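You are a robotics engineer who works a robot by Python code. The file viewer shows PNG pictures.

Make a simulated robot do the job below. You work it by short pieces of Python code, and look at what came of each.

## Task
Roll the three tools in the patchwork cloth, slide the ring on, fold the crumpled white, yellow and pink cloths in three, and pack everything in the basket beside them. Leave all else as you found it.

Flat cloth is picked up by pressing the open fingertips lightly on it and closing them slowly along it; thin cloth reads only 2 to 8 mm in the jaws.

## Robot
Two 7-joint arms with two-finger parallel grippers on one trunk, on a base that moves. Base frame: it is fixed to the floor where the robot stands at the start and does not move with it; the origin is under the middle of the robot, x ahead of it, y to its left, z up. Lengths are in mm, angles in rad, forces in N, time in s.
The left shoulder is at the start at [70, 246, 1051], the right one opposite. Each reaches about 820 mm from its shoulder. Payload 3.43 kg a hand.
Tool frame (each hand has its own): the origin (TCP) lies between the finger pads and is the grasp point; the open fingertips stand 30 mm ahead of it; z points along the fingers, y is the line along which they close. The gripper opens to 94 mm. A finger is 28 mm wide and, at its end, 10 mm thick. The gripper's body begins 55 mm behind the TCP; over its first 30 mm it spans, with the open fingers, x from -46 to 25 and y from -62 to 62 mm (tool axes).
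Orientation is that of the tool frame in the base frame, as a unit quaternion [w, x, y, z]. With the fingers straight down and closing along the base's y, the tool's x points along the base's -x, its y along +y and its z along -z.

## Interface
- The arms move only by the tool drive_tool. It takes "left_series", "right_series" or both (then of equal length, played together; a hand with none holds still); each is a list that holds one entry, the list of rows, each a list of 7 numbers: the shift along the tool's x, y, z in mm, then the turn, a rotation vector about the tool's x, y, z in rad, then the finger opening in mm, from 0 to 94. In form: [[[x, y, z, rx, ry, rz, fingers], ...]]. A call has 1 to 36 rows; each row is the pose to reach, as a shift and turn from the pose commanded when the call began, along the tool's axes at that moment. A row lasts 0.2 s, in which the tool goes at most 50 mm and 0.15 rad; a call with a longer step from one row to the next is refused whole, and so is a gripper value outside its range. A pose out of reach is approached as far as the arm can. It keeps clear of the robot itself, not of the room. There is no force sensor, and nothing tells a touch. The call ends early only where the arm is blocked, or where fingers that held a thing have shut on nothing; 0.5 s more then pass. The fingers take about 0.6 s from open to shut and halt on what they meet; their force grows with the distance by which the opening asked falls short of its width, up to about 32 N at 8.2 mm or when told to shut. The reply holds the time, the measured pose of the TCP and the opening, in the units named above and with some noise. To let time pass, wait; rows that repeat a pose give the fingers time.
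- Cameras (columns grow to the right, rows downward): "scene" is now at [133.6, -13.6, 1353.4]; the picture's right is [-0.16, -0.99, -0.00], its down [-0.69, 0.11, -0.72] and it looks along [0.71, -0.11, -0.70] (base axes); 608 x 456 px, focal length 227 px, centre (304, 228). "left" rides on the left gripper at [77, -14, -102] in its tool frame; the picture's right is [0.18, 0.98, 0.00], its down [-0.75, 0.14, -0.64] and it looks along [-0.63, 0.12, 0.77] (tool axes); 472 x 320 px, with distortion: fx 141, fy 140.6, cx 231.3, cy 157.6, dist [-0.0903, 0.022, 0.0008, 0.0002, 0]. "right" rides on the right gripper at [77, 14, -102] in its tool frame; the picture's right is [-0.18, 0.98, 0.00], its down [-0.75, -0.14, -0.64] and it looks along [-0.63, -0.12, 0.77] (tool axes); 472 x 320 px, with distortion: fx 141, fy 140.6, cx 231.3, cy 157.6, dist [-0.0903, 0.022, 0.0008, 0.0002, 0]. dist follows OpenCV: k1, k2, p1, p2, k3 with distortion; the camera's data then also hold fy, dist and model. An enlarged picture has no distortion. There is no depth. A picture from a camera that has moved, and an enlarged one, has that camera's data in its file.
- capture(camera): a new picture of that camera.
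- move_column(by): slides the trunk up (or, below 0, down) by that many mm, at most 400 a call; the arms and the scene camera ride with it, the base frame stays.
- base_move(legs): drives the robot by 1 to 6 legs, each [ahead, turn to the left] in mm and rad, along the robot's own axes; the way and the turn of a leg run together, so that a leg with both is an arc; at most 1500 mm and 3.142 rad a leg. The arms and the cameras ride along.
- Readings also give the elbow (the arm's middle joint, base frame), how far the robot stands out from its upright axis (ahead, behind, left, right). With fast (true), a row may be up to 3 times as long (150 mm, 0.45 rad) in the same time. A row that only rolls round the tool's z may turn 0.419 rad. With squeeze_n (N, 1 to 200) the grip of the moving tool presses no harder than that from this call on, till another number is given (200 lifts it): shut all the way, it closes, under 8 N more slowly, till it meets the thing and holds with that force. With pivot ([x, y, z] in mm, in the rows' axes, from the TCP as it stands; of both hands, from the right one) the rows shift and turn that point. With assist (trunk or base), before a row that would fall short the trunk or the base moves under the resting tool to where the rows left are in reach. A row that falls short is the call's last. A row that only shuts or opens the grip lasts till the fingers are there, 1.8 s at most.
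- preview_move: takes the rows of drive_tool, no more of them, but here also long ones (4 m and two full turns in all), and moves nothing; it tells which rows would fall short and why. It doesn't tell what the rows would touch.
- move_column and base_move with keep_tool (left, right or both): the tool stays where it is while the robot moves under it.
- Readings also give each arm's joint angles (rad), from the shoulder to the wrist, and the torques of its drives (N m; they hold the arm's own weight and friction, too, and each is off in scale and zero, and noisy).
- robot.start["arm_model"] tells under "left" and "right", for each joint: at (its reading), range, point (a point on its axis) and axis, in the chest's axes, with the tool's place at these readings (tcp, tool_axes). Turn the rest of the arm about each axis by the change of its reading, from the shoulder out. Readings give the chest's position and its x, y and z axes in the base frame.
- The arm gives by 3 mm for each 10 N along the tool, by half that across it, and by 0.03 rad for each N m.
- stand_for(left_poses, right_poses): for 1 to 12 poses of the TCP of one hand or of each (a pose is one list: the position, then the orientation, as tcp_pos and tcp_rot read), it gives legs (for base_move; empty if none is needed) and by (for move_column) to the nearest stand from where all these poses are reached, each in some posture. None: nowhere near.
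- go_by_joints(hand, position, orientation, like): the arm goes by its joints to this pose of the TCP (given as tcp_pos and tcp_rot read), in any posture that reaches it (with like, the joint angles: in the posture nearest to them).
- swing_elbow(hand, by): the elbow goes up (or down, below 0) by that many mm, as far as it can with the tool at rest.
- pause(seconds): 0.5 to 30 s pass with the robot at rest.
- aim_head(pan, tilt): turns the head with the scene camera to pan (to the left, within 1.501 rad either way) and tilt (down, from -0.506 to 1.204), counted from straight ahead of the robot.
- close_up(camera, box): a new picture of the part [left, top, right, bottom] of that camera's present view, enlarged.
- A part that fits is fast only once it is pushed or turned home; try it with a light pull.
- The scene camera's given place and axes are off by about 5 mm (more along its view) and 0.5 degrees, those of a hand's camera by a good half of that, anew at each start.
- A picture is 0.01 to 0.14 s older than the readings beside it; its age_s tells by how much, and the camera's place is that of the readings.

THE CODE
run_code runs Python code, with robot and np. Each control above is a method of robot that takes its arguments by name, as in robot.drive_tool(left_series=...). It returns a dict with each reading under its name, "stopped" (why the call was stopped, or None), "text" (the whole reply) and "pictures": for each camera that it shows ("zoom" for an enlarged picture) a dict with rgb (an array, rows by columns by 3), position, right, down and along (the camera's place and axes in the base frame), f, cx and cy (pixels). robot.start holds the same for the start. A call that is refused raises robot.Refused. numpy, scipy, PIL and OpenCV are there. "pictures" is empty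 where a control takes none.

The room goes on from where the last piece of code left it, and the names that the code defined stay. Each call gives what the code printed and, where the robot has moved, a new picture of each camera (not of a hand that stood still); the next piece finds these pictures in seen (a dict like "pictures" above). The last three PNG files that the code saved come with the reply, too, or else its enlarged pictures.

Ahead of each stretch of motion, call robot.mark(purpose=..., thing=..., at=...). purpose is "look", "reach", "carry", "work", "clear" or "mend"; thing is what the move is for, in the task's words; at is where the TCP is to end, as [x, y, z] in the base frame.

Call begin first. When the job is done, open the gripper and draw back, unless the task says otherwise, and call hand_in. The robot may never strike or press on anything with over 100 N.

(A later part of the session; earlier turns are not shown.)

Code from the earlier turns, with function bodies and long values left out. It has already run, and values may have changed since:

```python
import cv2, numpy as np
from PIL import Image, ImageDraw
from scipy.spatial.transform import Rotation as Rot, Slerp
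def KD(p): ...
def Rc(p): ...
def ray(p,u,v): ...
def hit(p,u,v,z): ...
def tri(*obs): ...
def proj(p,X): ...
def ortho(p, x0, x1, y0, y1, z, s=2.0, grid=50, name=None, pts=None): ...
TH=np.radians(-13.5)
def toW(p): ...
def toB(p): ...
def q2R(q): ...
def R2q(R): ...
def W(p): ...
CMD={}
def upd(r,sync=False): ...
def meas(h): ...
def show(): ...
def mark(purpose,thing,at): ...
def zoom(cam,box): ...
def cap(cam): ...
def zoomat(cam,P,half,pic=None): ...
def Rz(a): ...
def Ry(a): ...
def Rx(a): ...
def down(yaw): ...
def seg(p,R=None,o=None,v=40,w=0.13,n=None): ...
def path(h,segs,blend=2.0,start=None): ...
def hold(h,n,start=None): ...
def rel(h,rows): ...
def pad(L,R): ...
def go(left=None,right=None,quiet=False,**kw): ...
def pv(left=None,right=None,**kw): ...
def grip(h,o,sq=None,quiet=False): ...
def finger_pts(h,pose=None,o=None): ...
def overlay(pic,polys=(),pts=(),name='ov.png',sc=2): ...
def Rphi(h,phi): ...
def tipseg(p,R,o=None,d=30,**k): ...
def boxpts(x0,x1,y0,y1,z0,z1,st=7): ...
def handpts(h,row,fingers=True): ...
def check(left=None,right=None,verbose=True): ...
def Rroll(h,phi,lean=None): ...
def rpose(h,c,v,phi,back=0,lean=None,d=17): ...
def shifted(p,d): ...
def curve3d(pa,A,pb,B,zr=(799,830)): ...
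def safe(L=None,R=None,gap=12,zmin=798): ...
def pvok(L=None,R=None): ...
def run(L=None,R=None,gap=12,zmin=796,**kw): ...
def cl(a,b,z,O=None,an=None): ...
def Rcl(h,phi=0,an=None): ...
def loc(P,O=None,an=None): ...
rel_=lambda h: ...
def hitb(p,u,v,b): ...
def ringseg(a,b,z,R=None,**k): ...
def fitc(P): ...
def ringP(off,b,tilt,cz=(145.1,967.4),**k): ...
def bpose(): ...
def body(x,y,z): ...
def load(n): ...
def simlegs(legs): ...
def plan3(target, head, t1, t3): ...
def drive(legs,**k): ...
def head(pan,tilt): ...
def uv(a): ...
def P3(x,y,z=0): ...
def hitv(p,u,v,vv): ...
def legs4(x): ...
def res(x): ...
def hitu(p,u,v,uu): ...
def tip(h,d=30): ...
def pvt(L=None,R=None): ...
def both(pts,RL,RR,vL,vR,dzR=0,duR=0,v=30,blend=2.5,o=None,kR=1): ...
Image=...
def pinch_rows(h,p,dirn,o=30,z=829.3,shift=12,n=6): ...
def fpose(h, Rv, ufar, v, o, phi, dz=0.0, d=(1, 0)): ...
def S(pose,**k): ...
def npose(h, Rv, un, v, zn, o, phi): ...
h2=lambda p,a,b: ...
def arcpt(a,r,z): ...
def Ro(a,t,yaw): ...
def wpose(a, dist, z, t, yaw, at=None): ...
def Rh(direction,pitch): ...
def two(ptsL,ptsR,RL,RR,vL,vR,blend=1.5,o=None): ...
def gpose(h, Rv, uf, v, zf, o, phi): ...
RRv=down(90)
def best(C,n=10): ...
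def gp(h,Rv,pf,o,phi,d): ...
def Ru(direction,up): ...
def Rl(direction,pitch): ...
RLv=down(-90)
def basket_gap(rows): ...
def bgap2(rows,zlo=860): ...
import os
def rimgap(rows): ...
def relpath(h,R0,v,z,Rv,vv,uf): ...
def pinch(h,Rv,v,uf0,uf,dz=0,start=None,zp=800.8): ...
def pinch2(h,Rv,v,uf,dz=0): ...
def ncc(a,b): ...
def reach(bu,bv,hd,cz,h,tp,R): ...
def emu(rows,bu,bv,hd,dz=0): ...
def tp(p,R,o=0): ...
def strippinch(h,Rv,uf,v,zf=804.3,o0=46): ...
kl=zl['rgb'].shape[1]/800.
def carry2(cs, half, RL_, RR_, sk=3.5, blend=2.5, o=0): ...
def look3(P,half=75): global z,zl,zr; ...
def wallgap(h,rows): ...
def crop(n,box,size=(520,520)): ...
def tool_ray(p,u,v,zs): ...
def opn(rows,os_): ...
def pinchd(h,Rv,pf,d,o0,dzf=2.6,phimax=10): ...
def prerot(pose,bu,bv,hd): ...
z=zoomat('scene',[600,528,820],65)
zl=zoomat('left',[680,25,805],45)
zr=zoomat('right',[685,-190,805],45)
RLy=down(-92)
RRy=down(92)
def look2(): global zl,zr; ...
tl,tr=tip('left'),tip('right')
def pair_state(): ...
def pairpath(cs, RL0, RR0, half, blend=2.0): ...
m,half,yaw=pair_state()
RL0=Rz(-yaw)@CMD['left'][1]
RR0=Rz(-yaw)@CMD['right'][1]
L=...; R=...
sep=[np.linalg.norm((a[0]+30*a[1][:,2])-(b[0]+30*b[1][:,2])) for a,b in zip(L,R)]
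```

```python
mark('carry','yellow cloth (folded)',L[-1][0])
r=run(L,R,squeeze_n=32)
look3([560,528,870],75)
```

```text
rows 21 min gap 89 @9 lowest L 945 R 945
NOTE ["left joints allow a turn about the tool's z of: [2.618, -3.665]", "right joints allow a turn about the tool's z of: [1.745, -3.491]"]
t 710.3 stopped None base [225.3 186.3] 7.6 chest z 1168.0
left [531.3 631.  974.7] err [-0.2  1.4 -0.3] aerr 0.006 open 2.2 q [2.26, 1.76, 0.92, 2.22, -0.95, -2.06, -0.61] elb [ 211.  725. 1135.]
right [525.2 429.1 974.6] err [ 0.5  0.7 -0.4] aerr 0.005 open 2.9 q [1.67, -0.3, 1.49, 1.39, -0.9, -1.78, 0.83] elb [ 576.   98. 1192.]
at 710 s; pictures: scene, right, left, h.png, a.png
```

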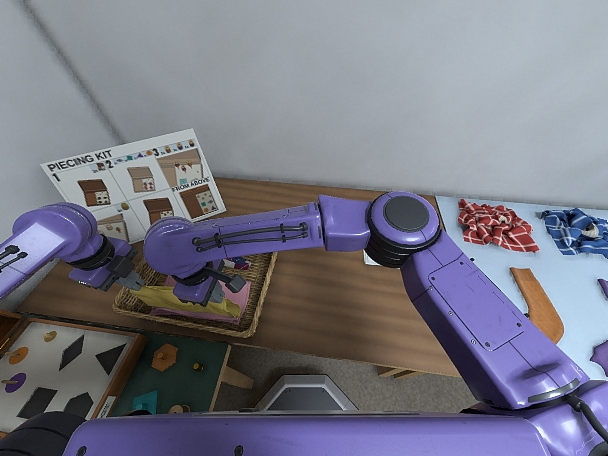

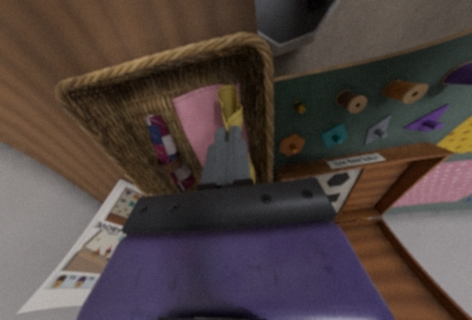

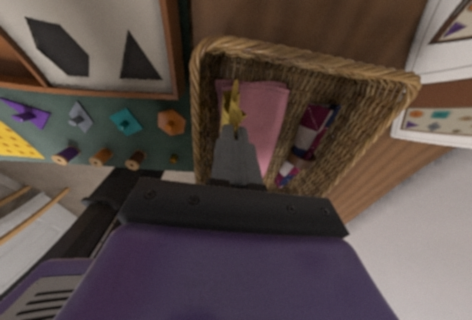

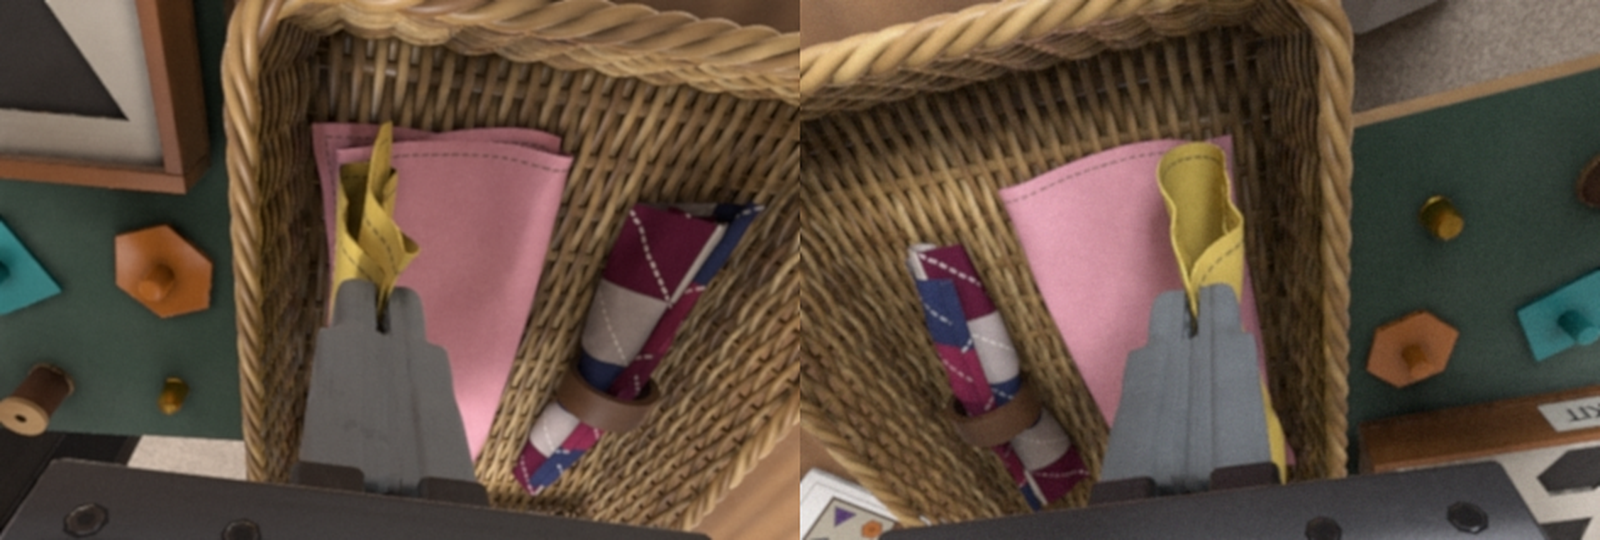

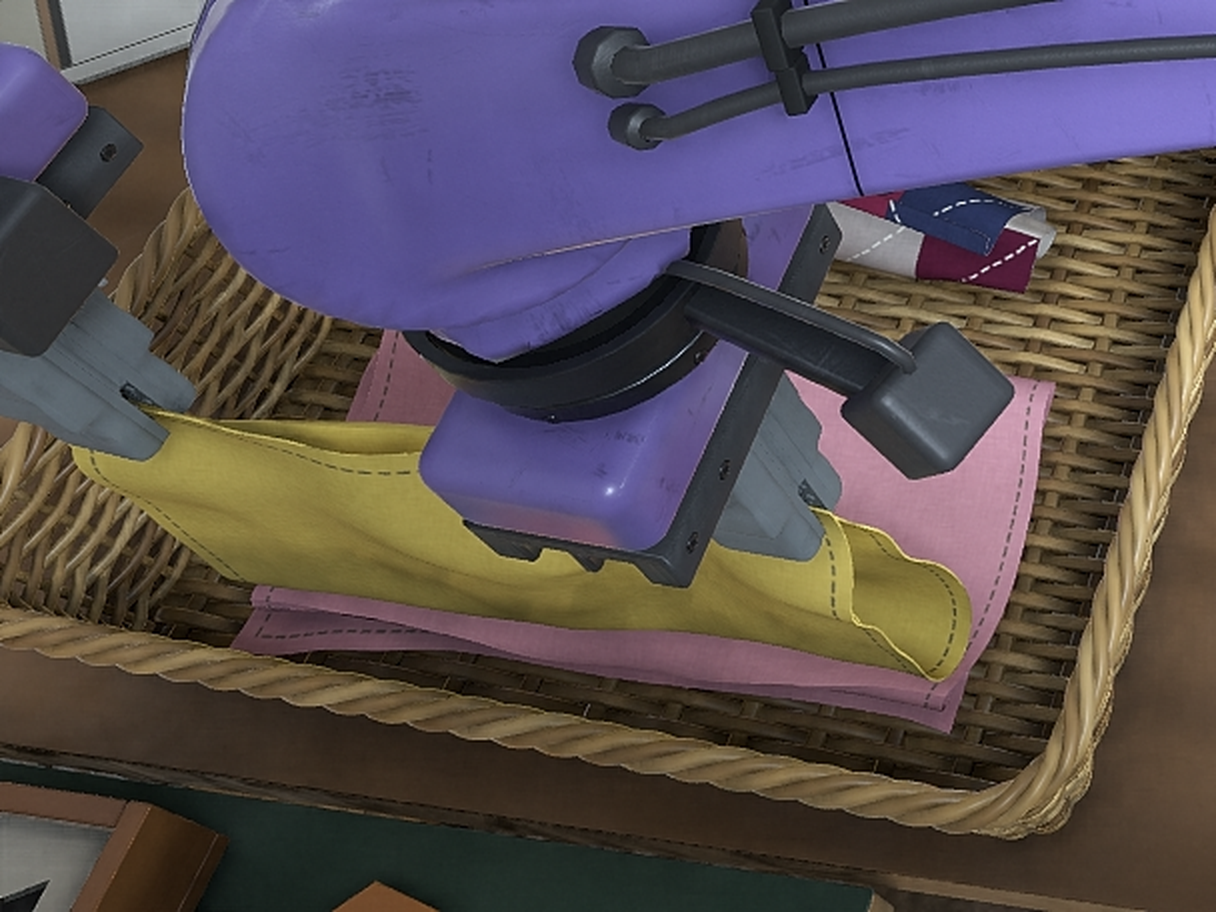

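```python
L,R=pairpath([(524,529,927,-1.9,-2,12),(544,529,913,-1.9,-8,14),(582,529,875,-1.9,-16,16),(615,529,836,-1.9,-22,14)],RL0,RR0,half,blend=1.2)
print(len(L),wallgap('left',L),wallgap('right',R),pvt(L,R))
assert min(wallgap('left',L).min(),wallgap('right',R).min())>=7
mark('carry','yellow cloth (folded)',L[-1][0])
r=run(L,R,squeeze_n=32)
zl=zoom('left',[130,70,290,190]); zr=zoom('right',[180,70,340,190])
Image.fromarray(np.hstack([zl['rgb'],zr['rgb']])).resize((1700,575),Image.LANCZOS).save('h.png')
z=zoomat('scene',[590,528,820],65); Image.fromarray(z['rgb']).resize((1216,912),Image.LANCZOS).save('a.png')
```

```text
12 [60. 51. 51. 56. 63. 61. 60. 59. 59. 57. 49. 43.] [62. 53. 53. 59. 64. 63. 61. 61. 59. 53. 50. 45.] right hand would fall short: row 11, 12 (row 11: the arm would meet the robot's body; short by 3.0 mm and 0.0 rad; the last pose is in reach with the trunk moved by -50.0 mm; with assist the robot looks for a place from which the rows are in reach)
rows 12 min gap 89 @11 lowest L 832 R 832
Traceback (most recent call last):
  File "code328", line 5, in <module>
    r=run(L,R,squeeze_n=32)
  File "code62", line 13, in run
    safe(L,R,gap,zmin); pvok(L,R); return go(left=L,right=R,**kw)
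                        ~~~~^^^^^
  File "code62", line 11, in pvok
    assert t.strip().startswith('every row is in reach'),t
           ~~~~~~~~~~~~~~~~~~~~^^^^^^^^^^^^^^^^^^^^^^^^^
AssertionError: right hand would fall short: row 11, 12 (row 11: the arm would meet the robot's body; short by 3.0 mm and 0.0 rad; the last pose is in reach with the trunk moved by -50.0 mm; with assist the robot looks for a place from which the rows are in reach)
at 710 s; pictures: scene
```

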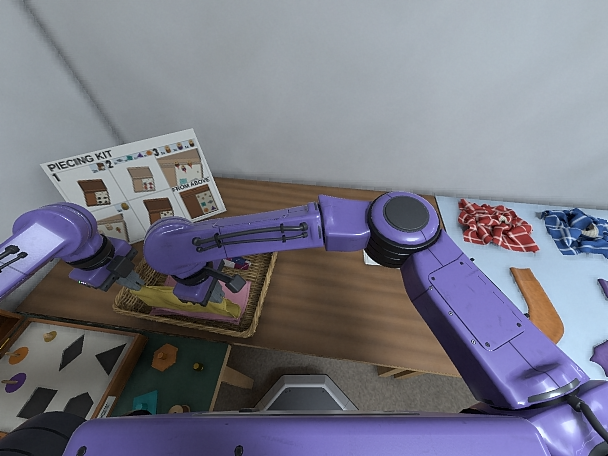

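```python
cs=[(524,529,927,-1.9,-2,12),(544,529,913,-1.9,-7,14),(582,529,875,-1.9,-12,16),(615,529,836,-1.9,-14,14)]
L,R=pairpath(cs,RL0,RR0,half,blend=1.2)
L2,R2=pairpath(cs+[(620,529,837,-1.9,-12,3,14),(645,529,839,-1.9,-3,10,14),(645,529,900,-1.9,0,20,20)],RL0,RR0,half,blend=1.2)
print(pvt(L2,R2))
r=run(L,R,squeeze_n=32)
zl=zoom('left',[130,70,290,190]); zr=zoom('right',[180,70,340,190])
Image.fromarray(np.hstack([zl['rgb'],zr['rgb']])).resize((1700,575),Image.LANCZOS).save('h.png')
z=zoomat('scene',[590,528,820],65); Image.fromarray(z['rgb']).resize((1216,912),Image.LANCZOS).save('a.png')
```

```text
every row is in reach
rows 12 min gap 89 @11 lowest L 833 R 834
NOTE ["left joints allow a turn about the tool's z of: [2.269, -5.236]", "right joints allow a turn about the tool's z of: [2.793, -3.142]"]
t 713.3 stopped None base [225.3 186.3] 7.6 chest z 1163.2
left [625.9 630.1 865.1] err [0.2 0.8 0. ] aerr 0.007 open 2.2 q [1.93, 1.08, 0.78, 1.66, -0.88, -1.59, -0.88] elb [ 380.  703. 1198.]
right [618.7 429.1 864.4] err [-0.2  0.9 -0.7] aerr 0.003 open 2.9 q [1.38, -0.36, 1.43, 0.83, -0.88, -1.74, 0.31] elb [ 561.  114. 1109.]
at 713 s; pictures: scene, right, left, h.png, a.png
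```

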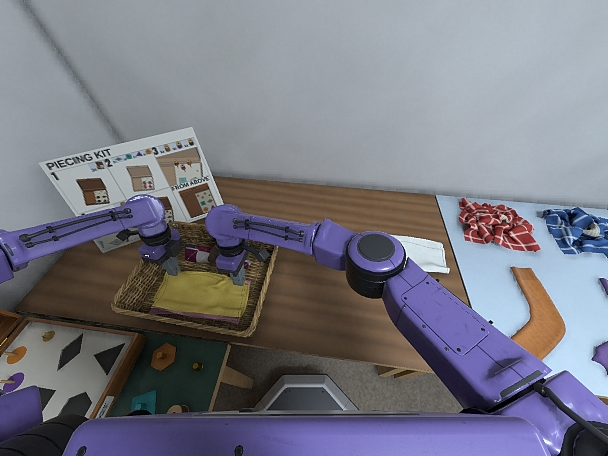

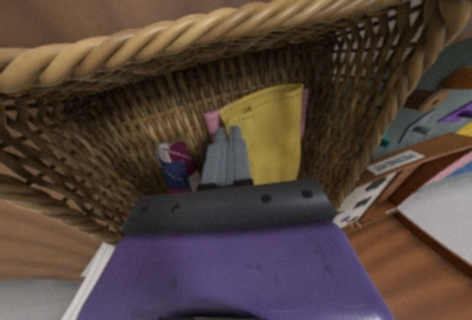

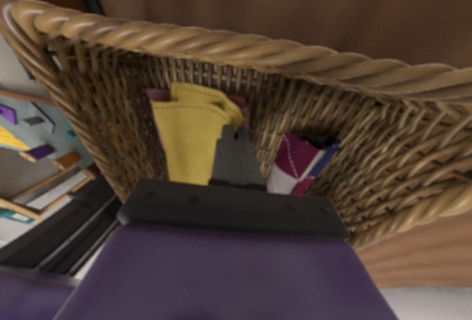

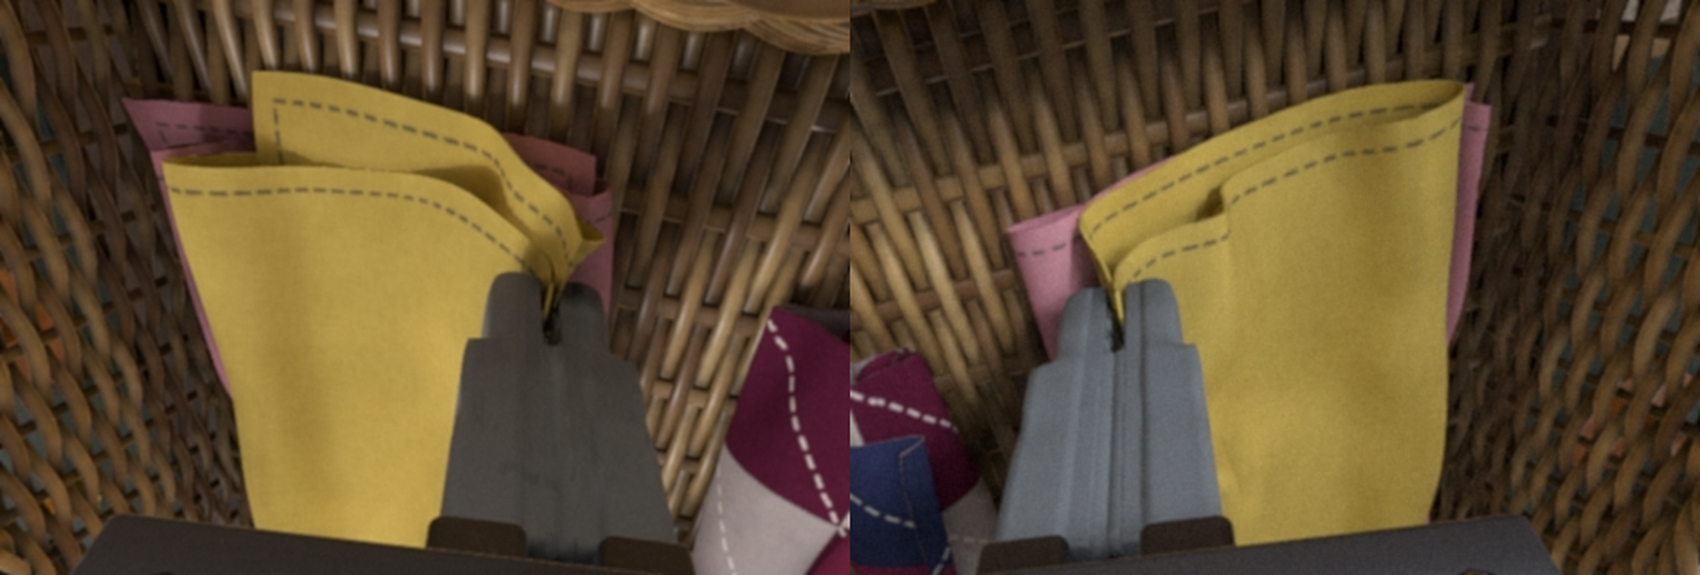

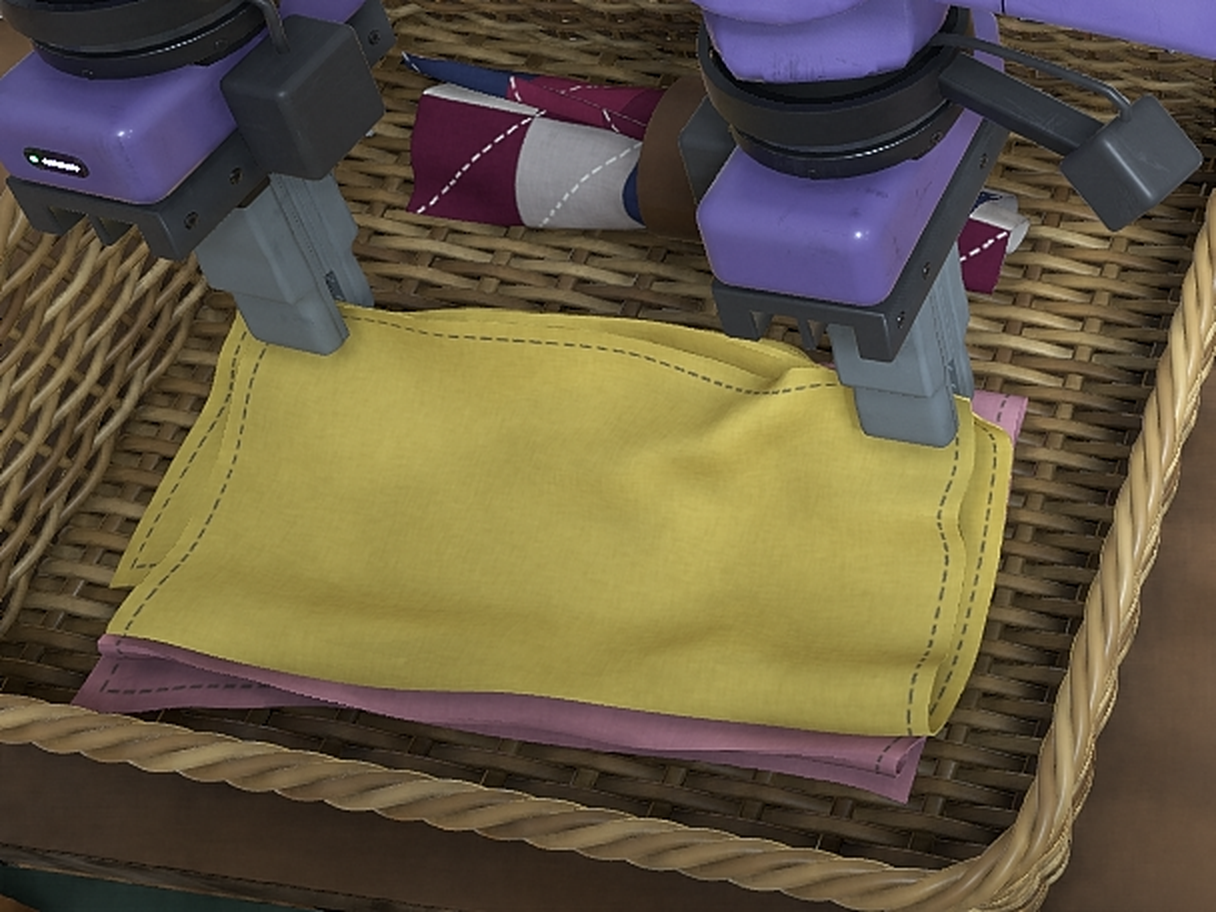

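```python
pa=load('1225_left'); pb_=load('1225_right')
ims=[]
for p_ in (pa,pb_):
    im=Image.fromarray(p_['rgb']).resize((944,640),Image.LANCZOS); d=ImageDraw.Draw(im)
    for x_,col in ((0,(255,0,0)),(-100,(0,255,0))):
        for y_ in (-60,60):
            Pn=np.array([[107+x_,179.4+y_,zz] for zz in np.arange(250,1000,25)])
            for q,pp in zip(proj(p_,Pn),Pn):
                if np.all(np.isfinite(q)): rr_=4 if pp[2]==800 else 1.5; d.ellipse([2*q[0]-rr_,2*q[1]-rr_,2*q[0]+rr_,2*q[1]+rr_],fill=col)
    ims.append(np.array(im))
Image.fromarray(np.vstack(ims)).save('a.png')
def poseq(t):
    p,R,o=t; Q=Rz(np.degrees(TH)); q=Rot.from_matrix(Q@R).as_quat()
    return list((Q@p).round(1))+[q[3],q[0],q[1],q[2]]
lw=[tp((840,35,802),Ry(2)@RLv),tp((838,35,802),Ry(10)@RLv),tp((850,35,900),RLv),tp((810,40,1015),RLv)]
rw=[tp((835,-180,802),Ry(2)@RRv),tp((833,-180,802),Ry(10)@RRv),tp((850,-180,900),RRv),tp((805,-175,1015),RRv)]
print(robot.stand_for(left_poses=[poseq(t) for t in lw],right_poses=[poseq(t) for t in rw])['text'])
p0,a0=bpose()
for legs in ([[110,-0.42]],[[130,-0.42]],[[150,-0.38]],[[130,-0.36]]):
    e=simlegs(legs)[-1]; print(legs,e.round(1),pvt(emu(lw,*e),emu(rw,*e))[:150])
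```

```text
legs: [[0.0, -0.464], [167.7, 0.0], [0.0, 0.464]]
by: -100.0
[[110, -0.42]] [334.2 177.9 -16.5] every row is in reach
[[130, -0.42]] [354.  176.4 -16.5] every row is in reach
[[150, -0.38]] [374.2 177.8 -14.2] every row is in reach
[[130, -0.36]] [354.5 180.2 -13. ] every row is in reach
at 713 s; pictures: scene, a.png
```

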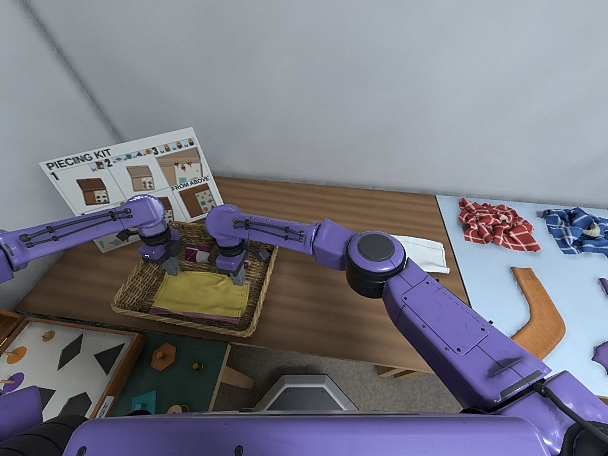

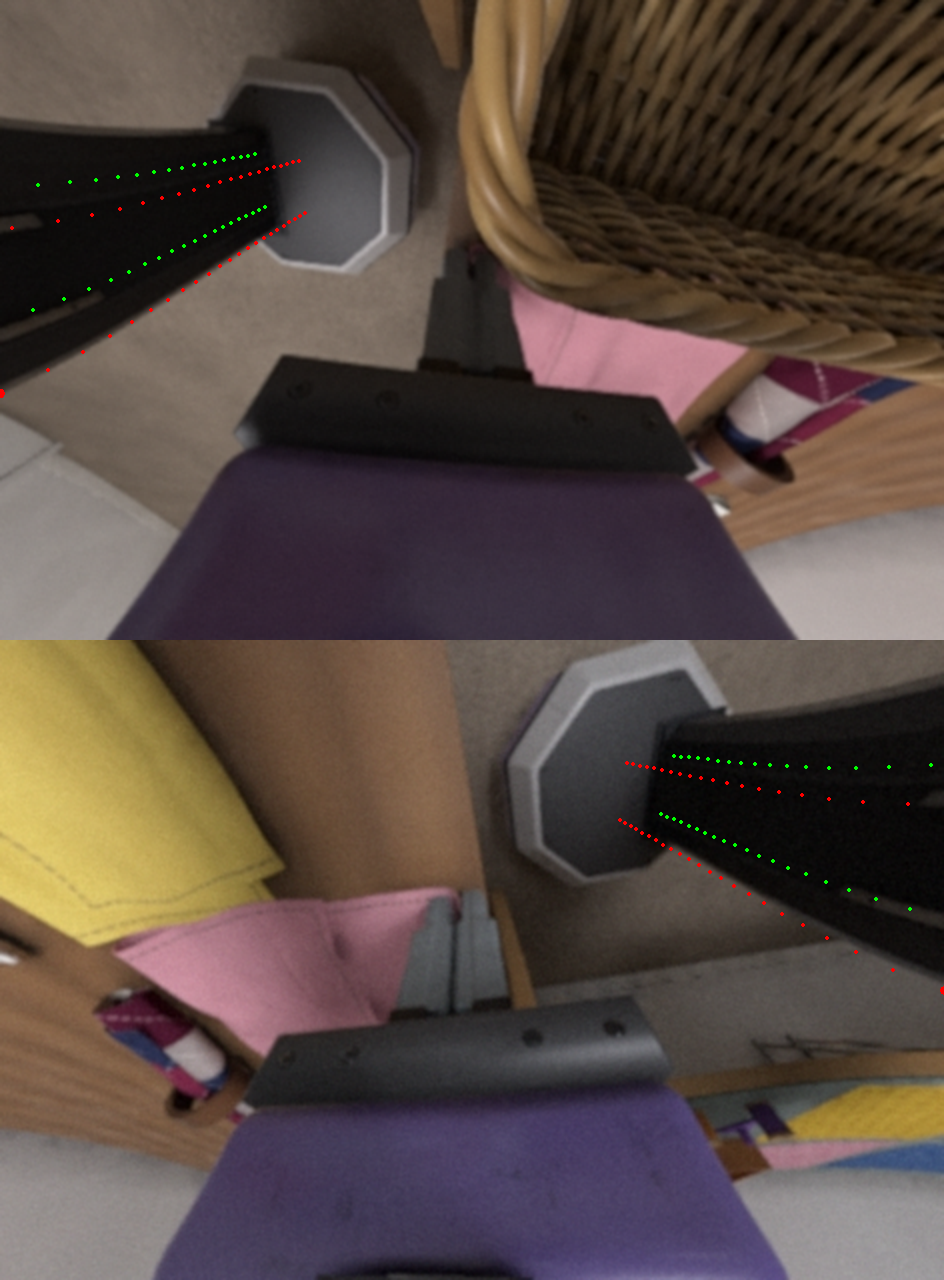

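```python
legsW=[[115,-0.42]]; eW=simlegs(legsW)[-1]
TL=prerot(tp((852,35,905),RLv,52),*eW); TR=prerot(tp((850,-180,905),RRv,52),*eW); print(TL[0].round(),TR[0].round())
L,R=pairpath([(619,529,837,-1.9,-12,2,14),(646,529,839,-1.9,-3,9,14),(648,527,895,-1.9,0,22,20),(655,480,935,0,0,30,28)],RL0,RR0,half,blend=1.2)
L=L[:-1];R=R[:-1]
L+=path('left',[tipseg([690,350,935],down(-78),42,n=6),S(TL,n=4)],blend=1.5,start=L[-1])
R+=path('right',[tipseg([735,140,930],down(102),42,n=6),S(TR,n=4)],blend=1.5,start=R[-1])
L,R=pad(L,R); print(len(L),wallgap('left',L),wallgap('right',R)); print(pvt(L,R))
print([( (l_[0]+30*l_[1][:,2]).round().tolist(),round(l_[2])) for l_ in R])
```

```text
[752. 265. 935.] [838.  68. 935.]
23 [55. 55. 55. 52. 50. 53. 59. 62. 79. 85. 83. 77. 70. 64. 58. 48. 43. 37. 30. 23. 16. 14. 14.] [52. 52. 53. 54. 51. 54. 59. 60. 49. 43. 38. 36. 37. 37. 38. 38. 39. 38. 33. 27. 21. 16. 14.]
every row is in reach
[([612.0, 428.0, 836.0], 3), ([614.0, 428.0, 837.0], 10), ([619.0, 428.0, 837.0], 14), ([627.0, 428.0, 838.0], 14), ([636.0, 428.0, 838.0], 14), ([642.0, 428.0, 845.0], 15), ([644.0, 427.0, 866.0], 17), ([645.0, 426.0, 888.0], 19), ([648.0, 411.0, 908.0], 23), ([653.0, 389.0, 927.0], 26), ([657.0, 377.0, 927.0], 27), ([667.0, 347.0, 927.0], 29), ([679.0, 311.0, 928.0], 31), ([690.0, 277.0, 928.0], 33), ([702.0, 241.0, 929.0], 36), ([713.0, 207.0, 929.0], 38), ([725.0, 171.0, 930.0], 40), ([739.0, 142.0, 929.0], 42), ([761.0, 122.0, 924.0], 45), ([784.0, 105.0, 918.0], 47), ([809.0, 88.0, 912.0], 49), ([829.0, 74.0, 907.0], 51), ([838.0, 68.0, 905.0], 52)]
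at 713 s; pictures: scene
```

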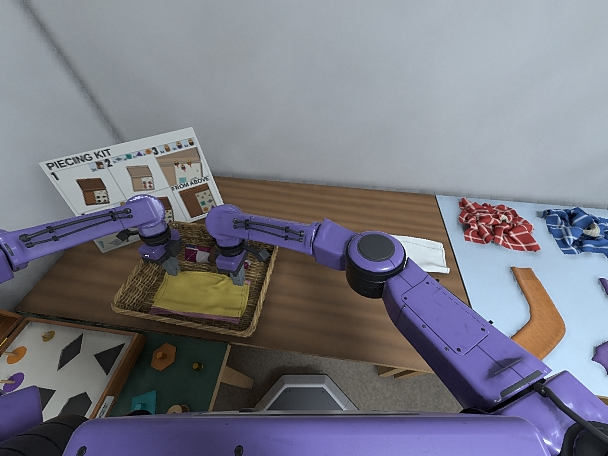

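```python
L=[(CMD['left'][0],CMD['left'][1],14.)]*2+[(a,b,max(c,14.)) for a,b,c in L]
R=[(CMD['right'][0],CMD['right'][1],14.)]*2+[(a,b,max(c,14.)) for a,b,c in R]
mark('clear','yellow cloth',L[-1][0])
r=run(L,R,squeeze_n=32)
z=zoomat('scene',[600,528,820],65); Image.fromarray(z['rgb']).resize((1216,912),Image.LANCZOS).save('a.png')
_=ortho(z,480,740,360,700,825,s=3,grid=20,name='o.png')
zy=zoomat('scene',[810,-80,805],65)
_=ortho(zy,700,920,-250,90,806,s=3,grid=20,name='b.png')
```

```text
rows 25 min gap 74 @17 lowest L 832 R 832
NOTE ["left joints allow a turn about the tool's z of: [3.491, -3.491]", "right joints allow a turn about the tool's z of: [4.712, -2.618]"]
t 719.0 stopped None base [225.2 186.3] 7.6 chest z 1168.5
left [752.  265.9 934.9] err [ 0.3  0.6 -0.1] aerr 0.006 open 52.4 q [1.9, 0.15, 1.0, 1.37, -0.73, -1.36, 0.13] elb [ 537.  494. 1246.]
right [837.3  68.6 934.9] err [-0.2  0.4 -0.1] aerr 0.000 open 51.8 q [1.45, 0.63, 1.63, 1.34, -1.07, -1.86, -0.56] elb [ 592. -160. 1140.]
at 719 s; pictures: scene, right, left, a.png, o.png, b.png
```

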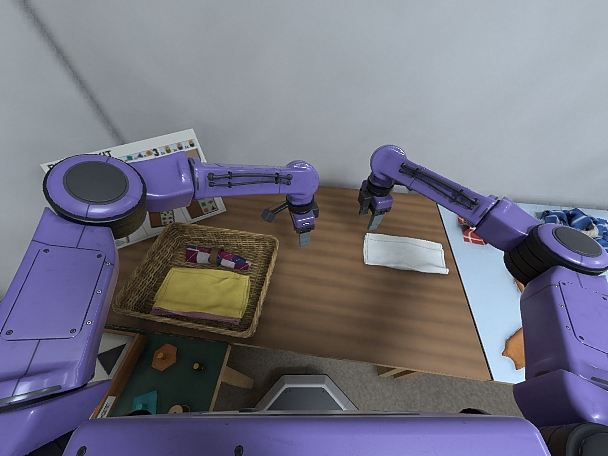

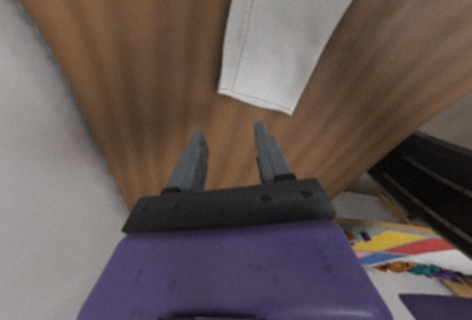

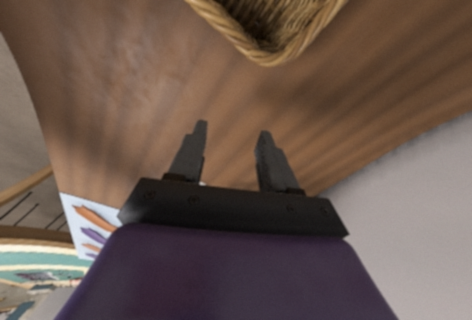

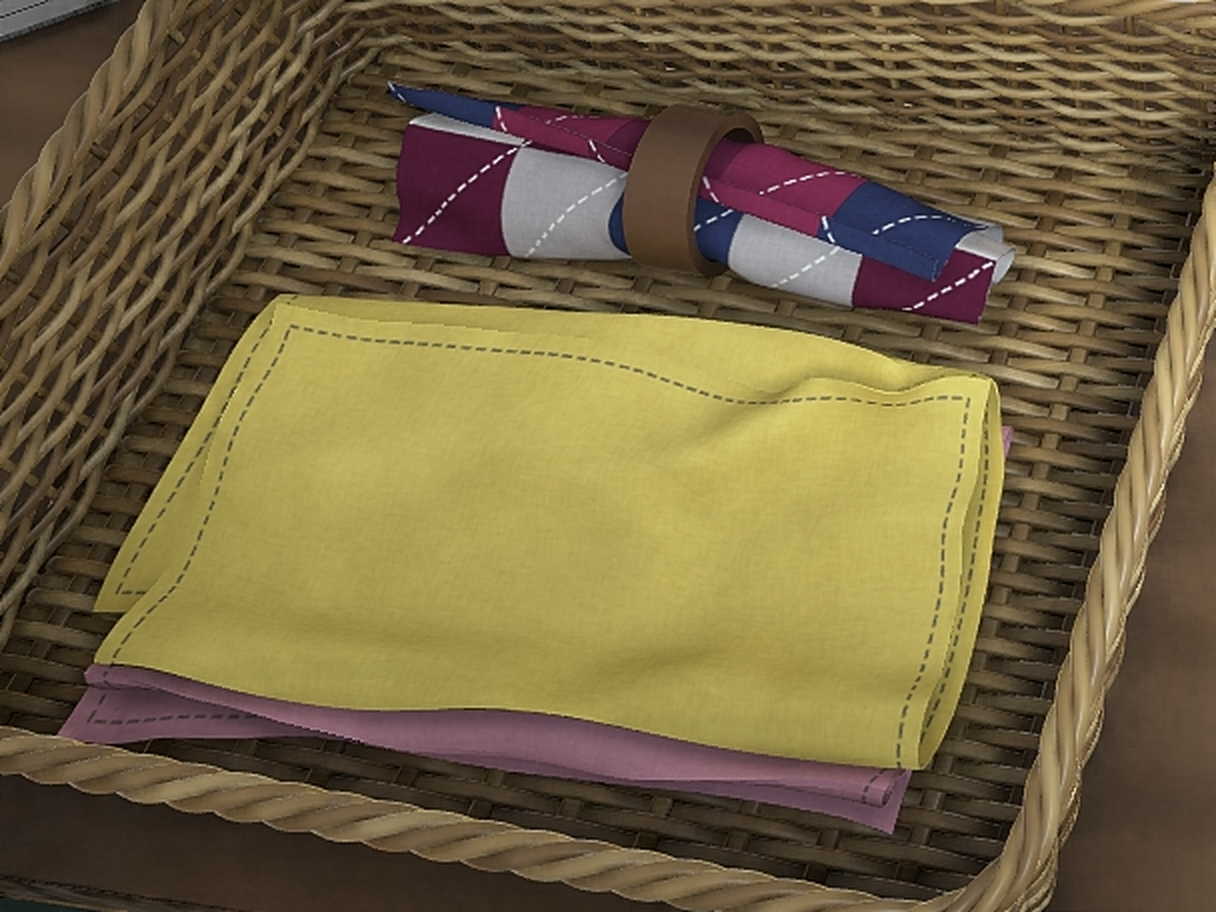

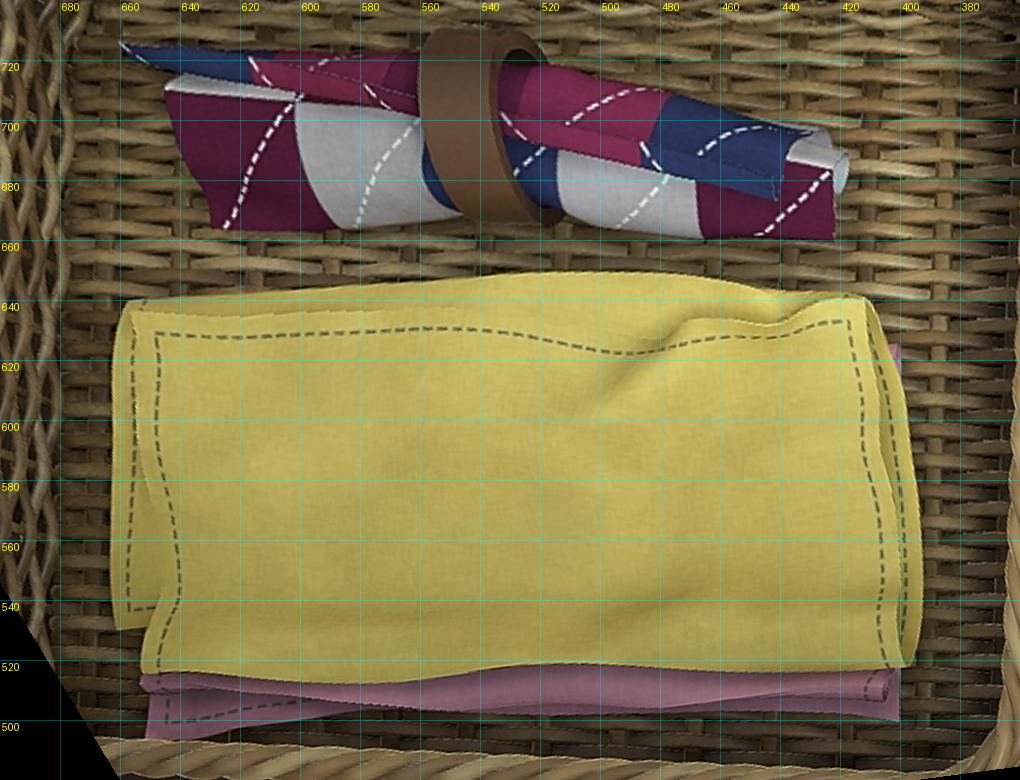

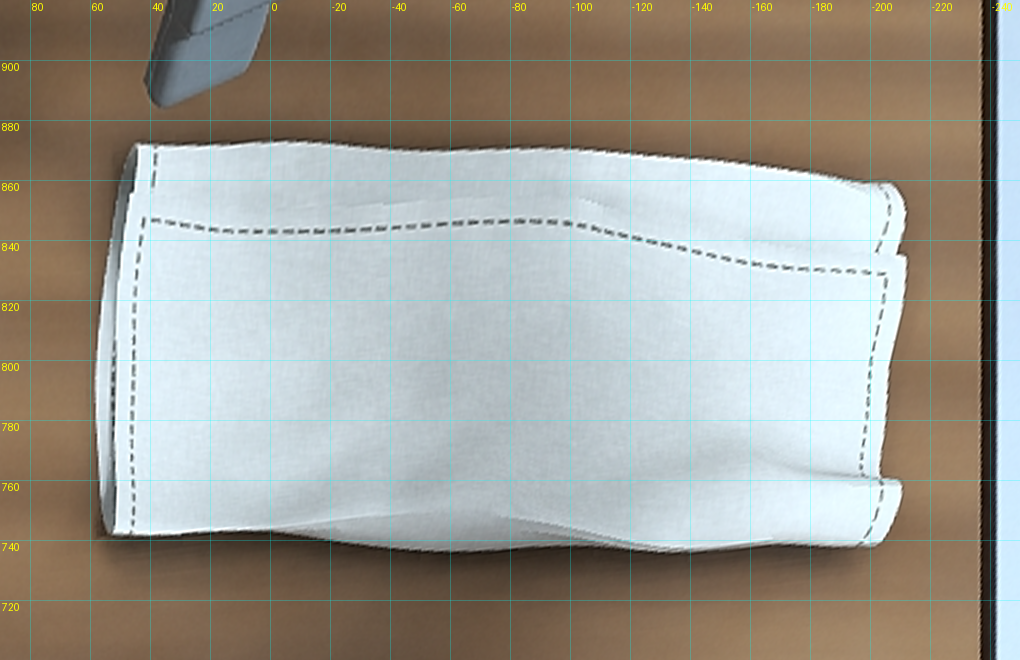

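```python
mark('reach','white cloth (folded)',[852,35,935])
r=drive(legsW)
print(tip('left'),tip('right'))
zl=zoomat('left',[850,30,805],45); zr=zoomat('right',[840,-190,805],45)
Image.fromarray(np.hstack([zl['rgb'],zr['rgb']])).resize((1600,540),Image.LANCZOS).save('h.png')
ortho(zl,790,910,-30,90,808,s=5,grid=10,name='a.png'); ortho(zr,790,910,-250,-130,808,s=5,grid=10,name='b.png')
Image.fromarray(np.hstack([np.array(Image.open('a.png')),np.array(Image.open('b.png'))])).save('o.png'); os.remove('a.png'); os.remove('b.png')
```

```text
t 721.0 stopped None base [337.3 177.1] -16.2 chest z 1168.4
left [852.1  36.1 934.5] err [0. 0. 0.] aerr 0.000 open 52.4 q [1.9, 0.14, 1.0, 1.37, -0.72, -1.37, 0.13] elb [ 747.  333. 1247.]
right [ 850.5 -179.4  934.2] err [0. 0. 0.] aerr 0.000 open 51.8 q [1.45, 0.63, 1.62, 1.34, -1.07, -1.86, -0.56] elb [ 533. -289. 1141.]
[852.1  36.  904.5] [ 850.5 -179.4  904.2]
at 721 s; pictures: scene, right, left, h.png, o.png
```

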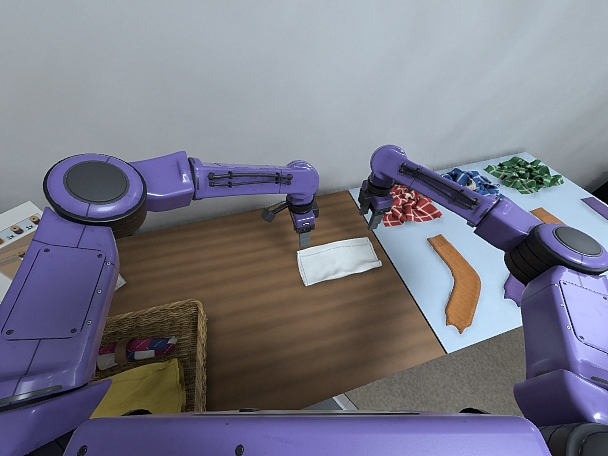

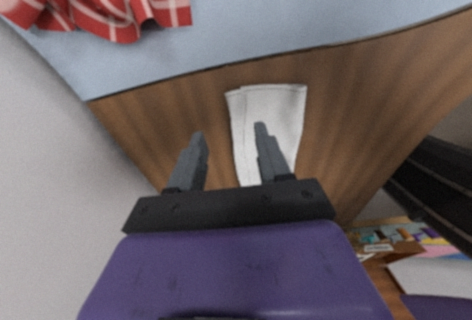

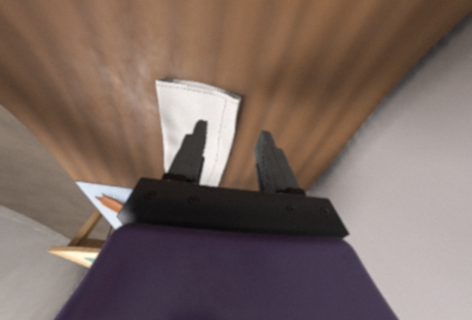

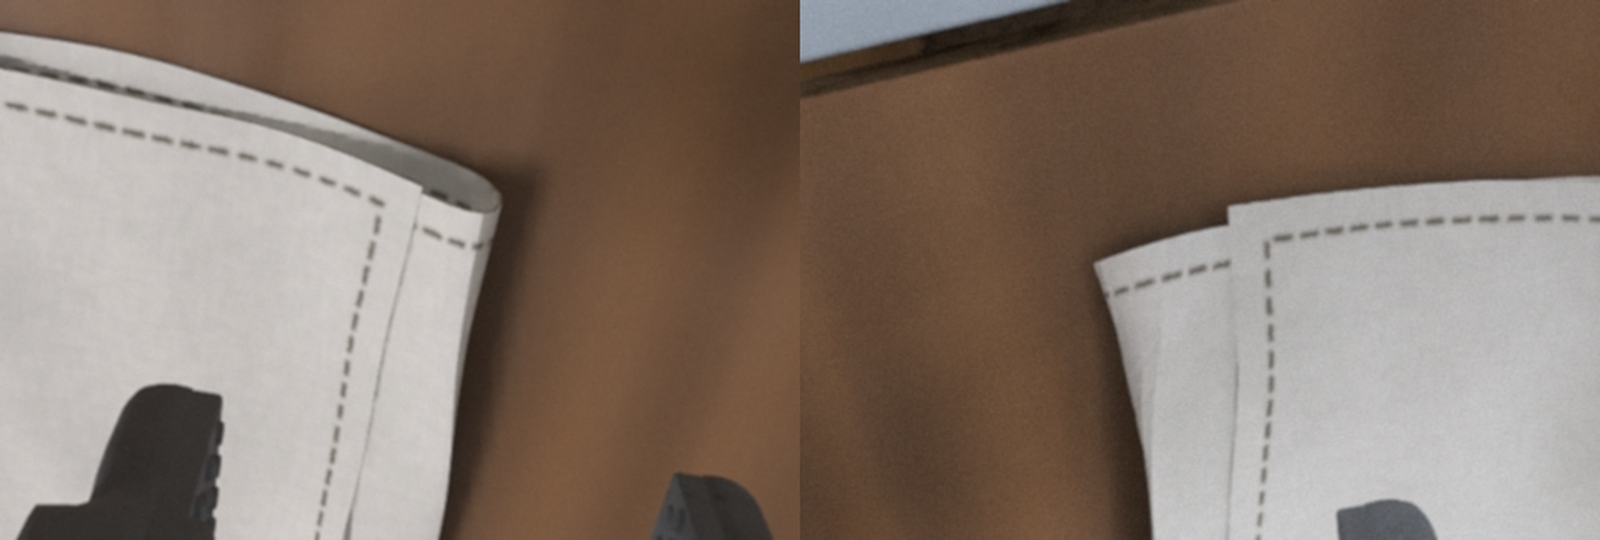

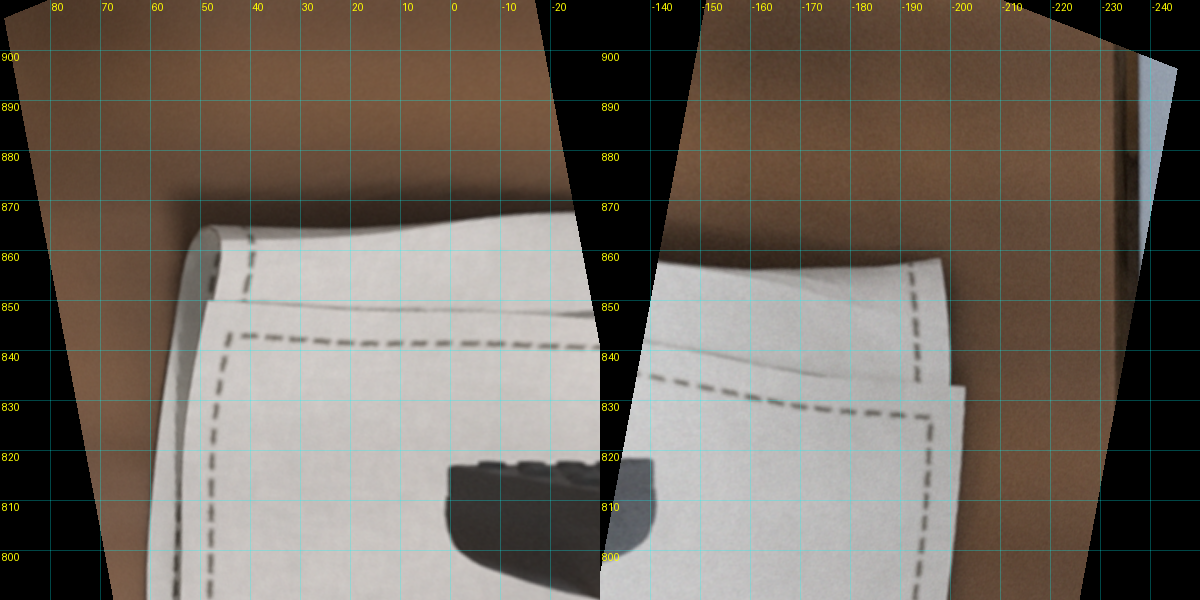

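```python
RLw=down(-91); RRw=down(88)
pfL=(824,30,802.2); pfR=(810,-181,801.8)
L=path('left',[S(gp('left',RLw,(824,30,830),57,2,(-1,0)),n=3),S(gp('left',RLw,pfL,57,1.7,(-1,0)),n=3.5)],blend=1.0)
R=path('right',[S(gp('right',RRw,(810,-181,830),57,2,(-1,0)),n=3),S(gp('right',RRw,pfR,57,1.5,(-1,0)),n=3.5)],blend=1.0)
L,R=pad(L,R)
PL=pinchd('left',RLw,pfL,(-1,0),57,dzf=2.0); PR=pinchd('right',RRw,pfR,(-1,0),57,dzf=1.7)
print(pvt(L+PL,R+PR))
mark('reach','white cloth (folded)',L[-1][0])
r=run(L+PL[:7],R+PR[:7],squeeze_n=32)
look2()
```

```text
every row is in reach
rows 15 min gap 100 @4 lowest L 800 R 799
NOTE ["left joints allow a turn about the tool's z of: [3.316, -3.491]", "right joints allow a turn about the tool's z of: [3.665, -2.443]"]
t 724.7 stopped None base [337.3 177. ] -16.2 chest z 1169.3
left [839.9  30.5 832.1] err [-0.6  0.5  0.7] aerr 0.006 open 29.2 q [1.68, 0.06, 0.94, 1.23, -0.82, -1.24, 0.05] elb [ 751.  307. 1184.]
right [ 825.6 -180.3  831.4] err [-0.7  0.7  1. ] aerr 0.003 open 30.0 q [1.28, 0.63, 1.58, 1.32, -1.24, -1.67, -0.62] elb [ 524. -287. 1097.]
at 725 s; pictures: scene, right, left, h.png
```

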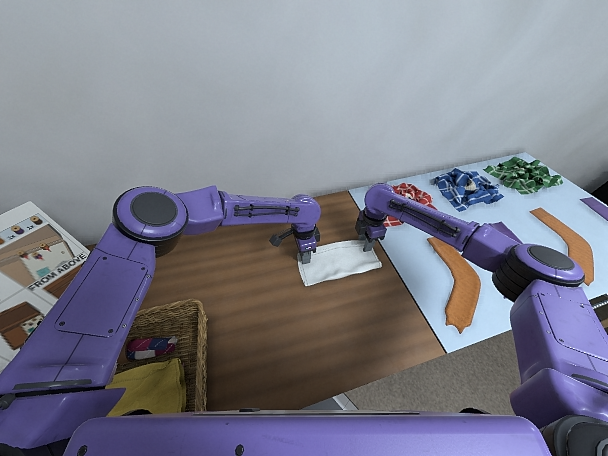

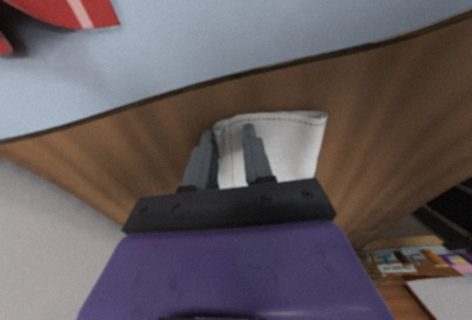

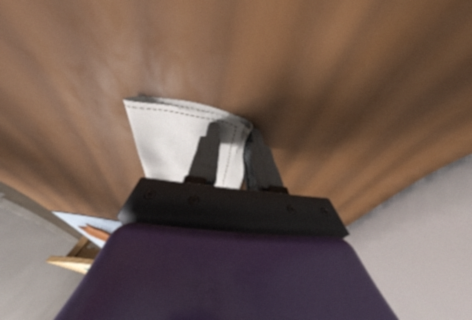

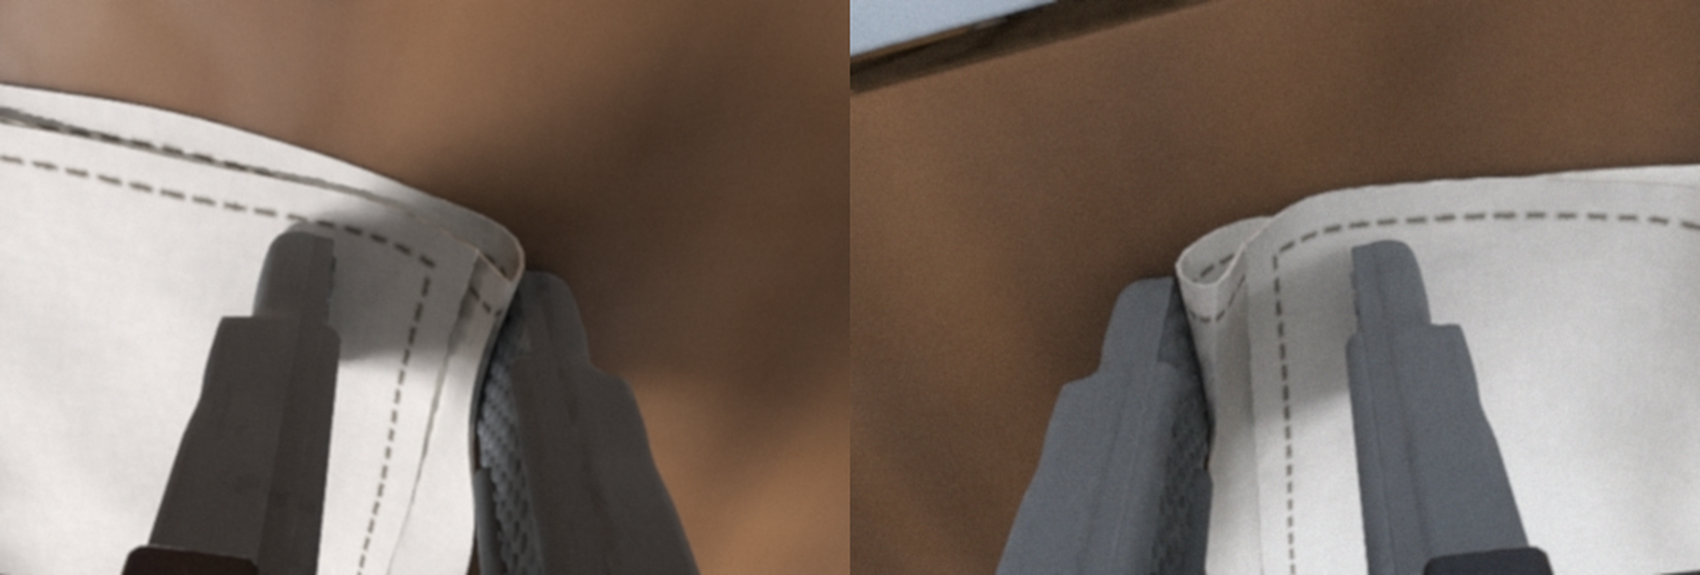

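```python
r=run(PL[7:],PR[7:],squeeze_n=32)
look2()
zy=zoomat('scene',[810,-80,805],65)
_=ortho(zy,700,920,-250,90,806,s=3,grid=20,name='b.png')
```

```text
rows 10 min gap 100 @7 lowest L 800 R 799
NOTE ["left joints allow a turn about the tool's z of: [3.142, -3.491]", "right joints allow a turn about the tool's z of: [4.538, -2.443]"]
t 726.7 stopped None base [337.3 177. ] -16.2 chest z 1169.3
left [830.8  31.3 832.2] err [-0.8  1.3  0.9] aerr 0.003 open 2.5 q [1.63, 0.07, 0.98, 1.16, -0.69, -1.33, -0.02] elb [ 752.  308. 1171.]
right [ 817.9 -179.8  834.7] err [0.3 1.2 4.5] aerr 0.003 open 4.0 q [1.31, 0.57, 1.54, 1.22, -1.09, -1.81, -0.6] elb [ 538. -275. 1102.]
at 727 s; pictures: scene, right, left, h.png, b.png
```

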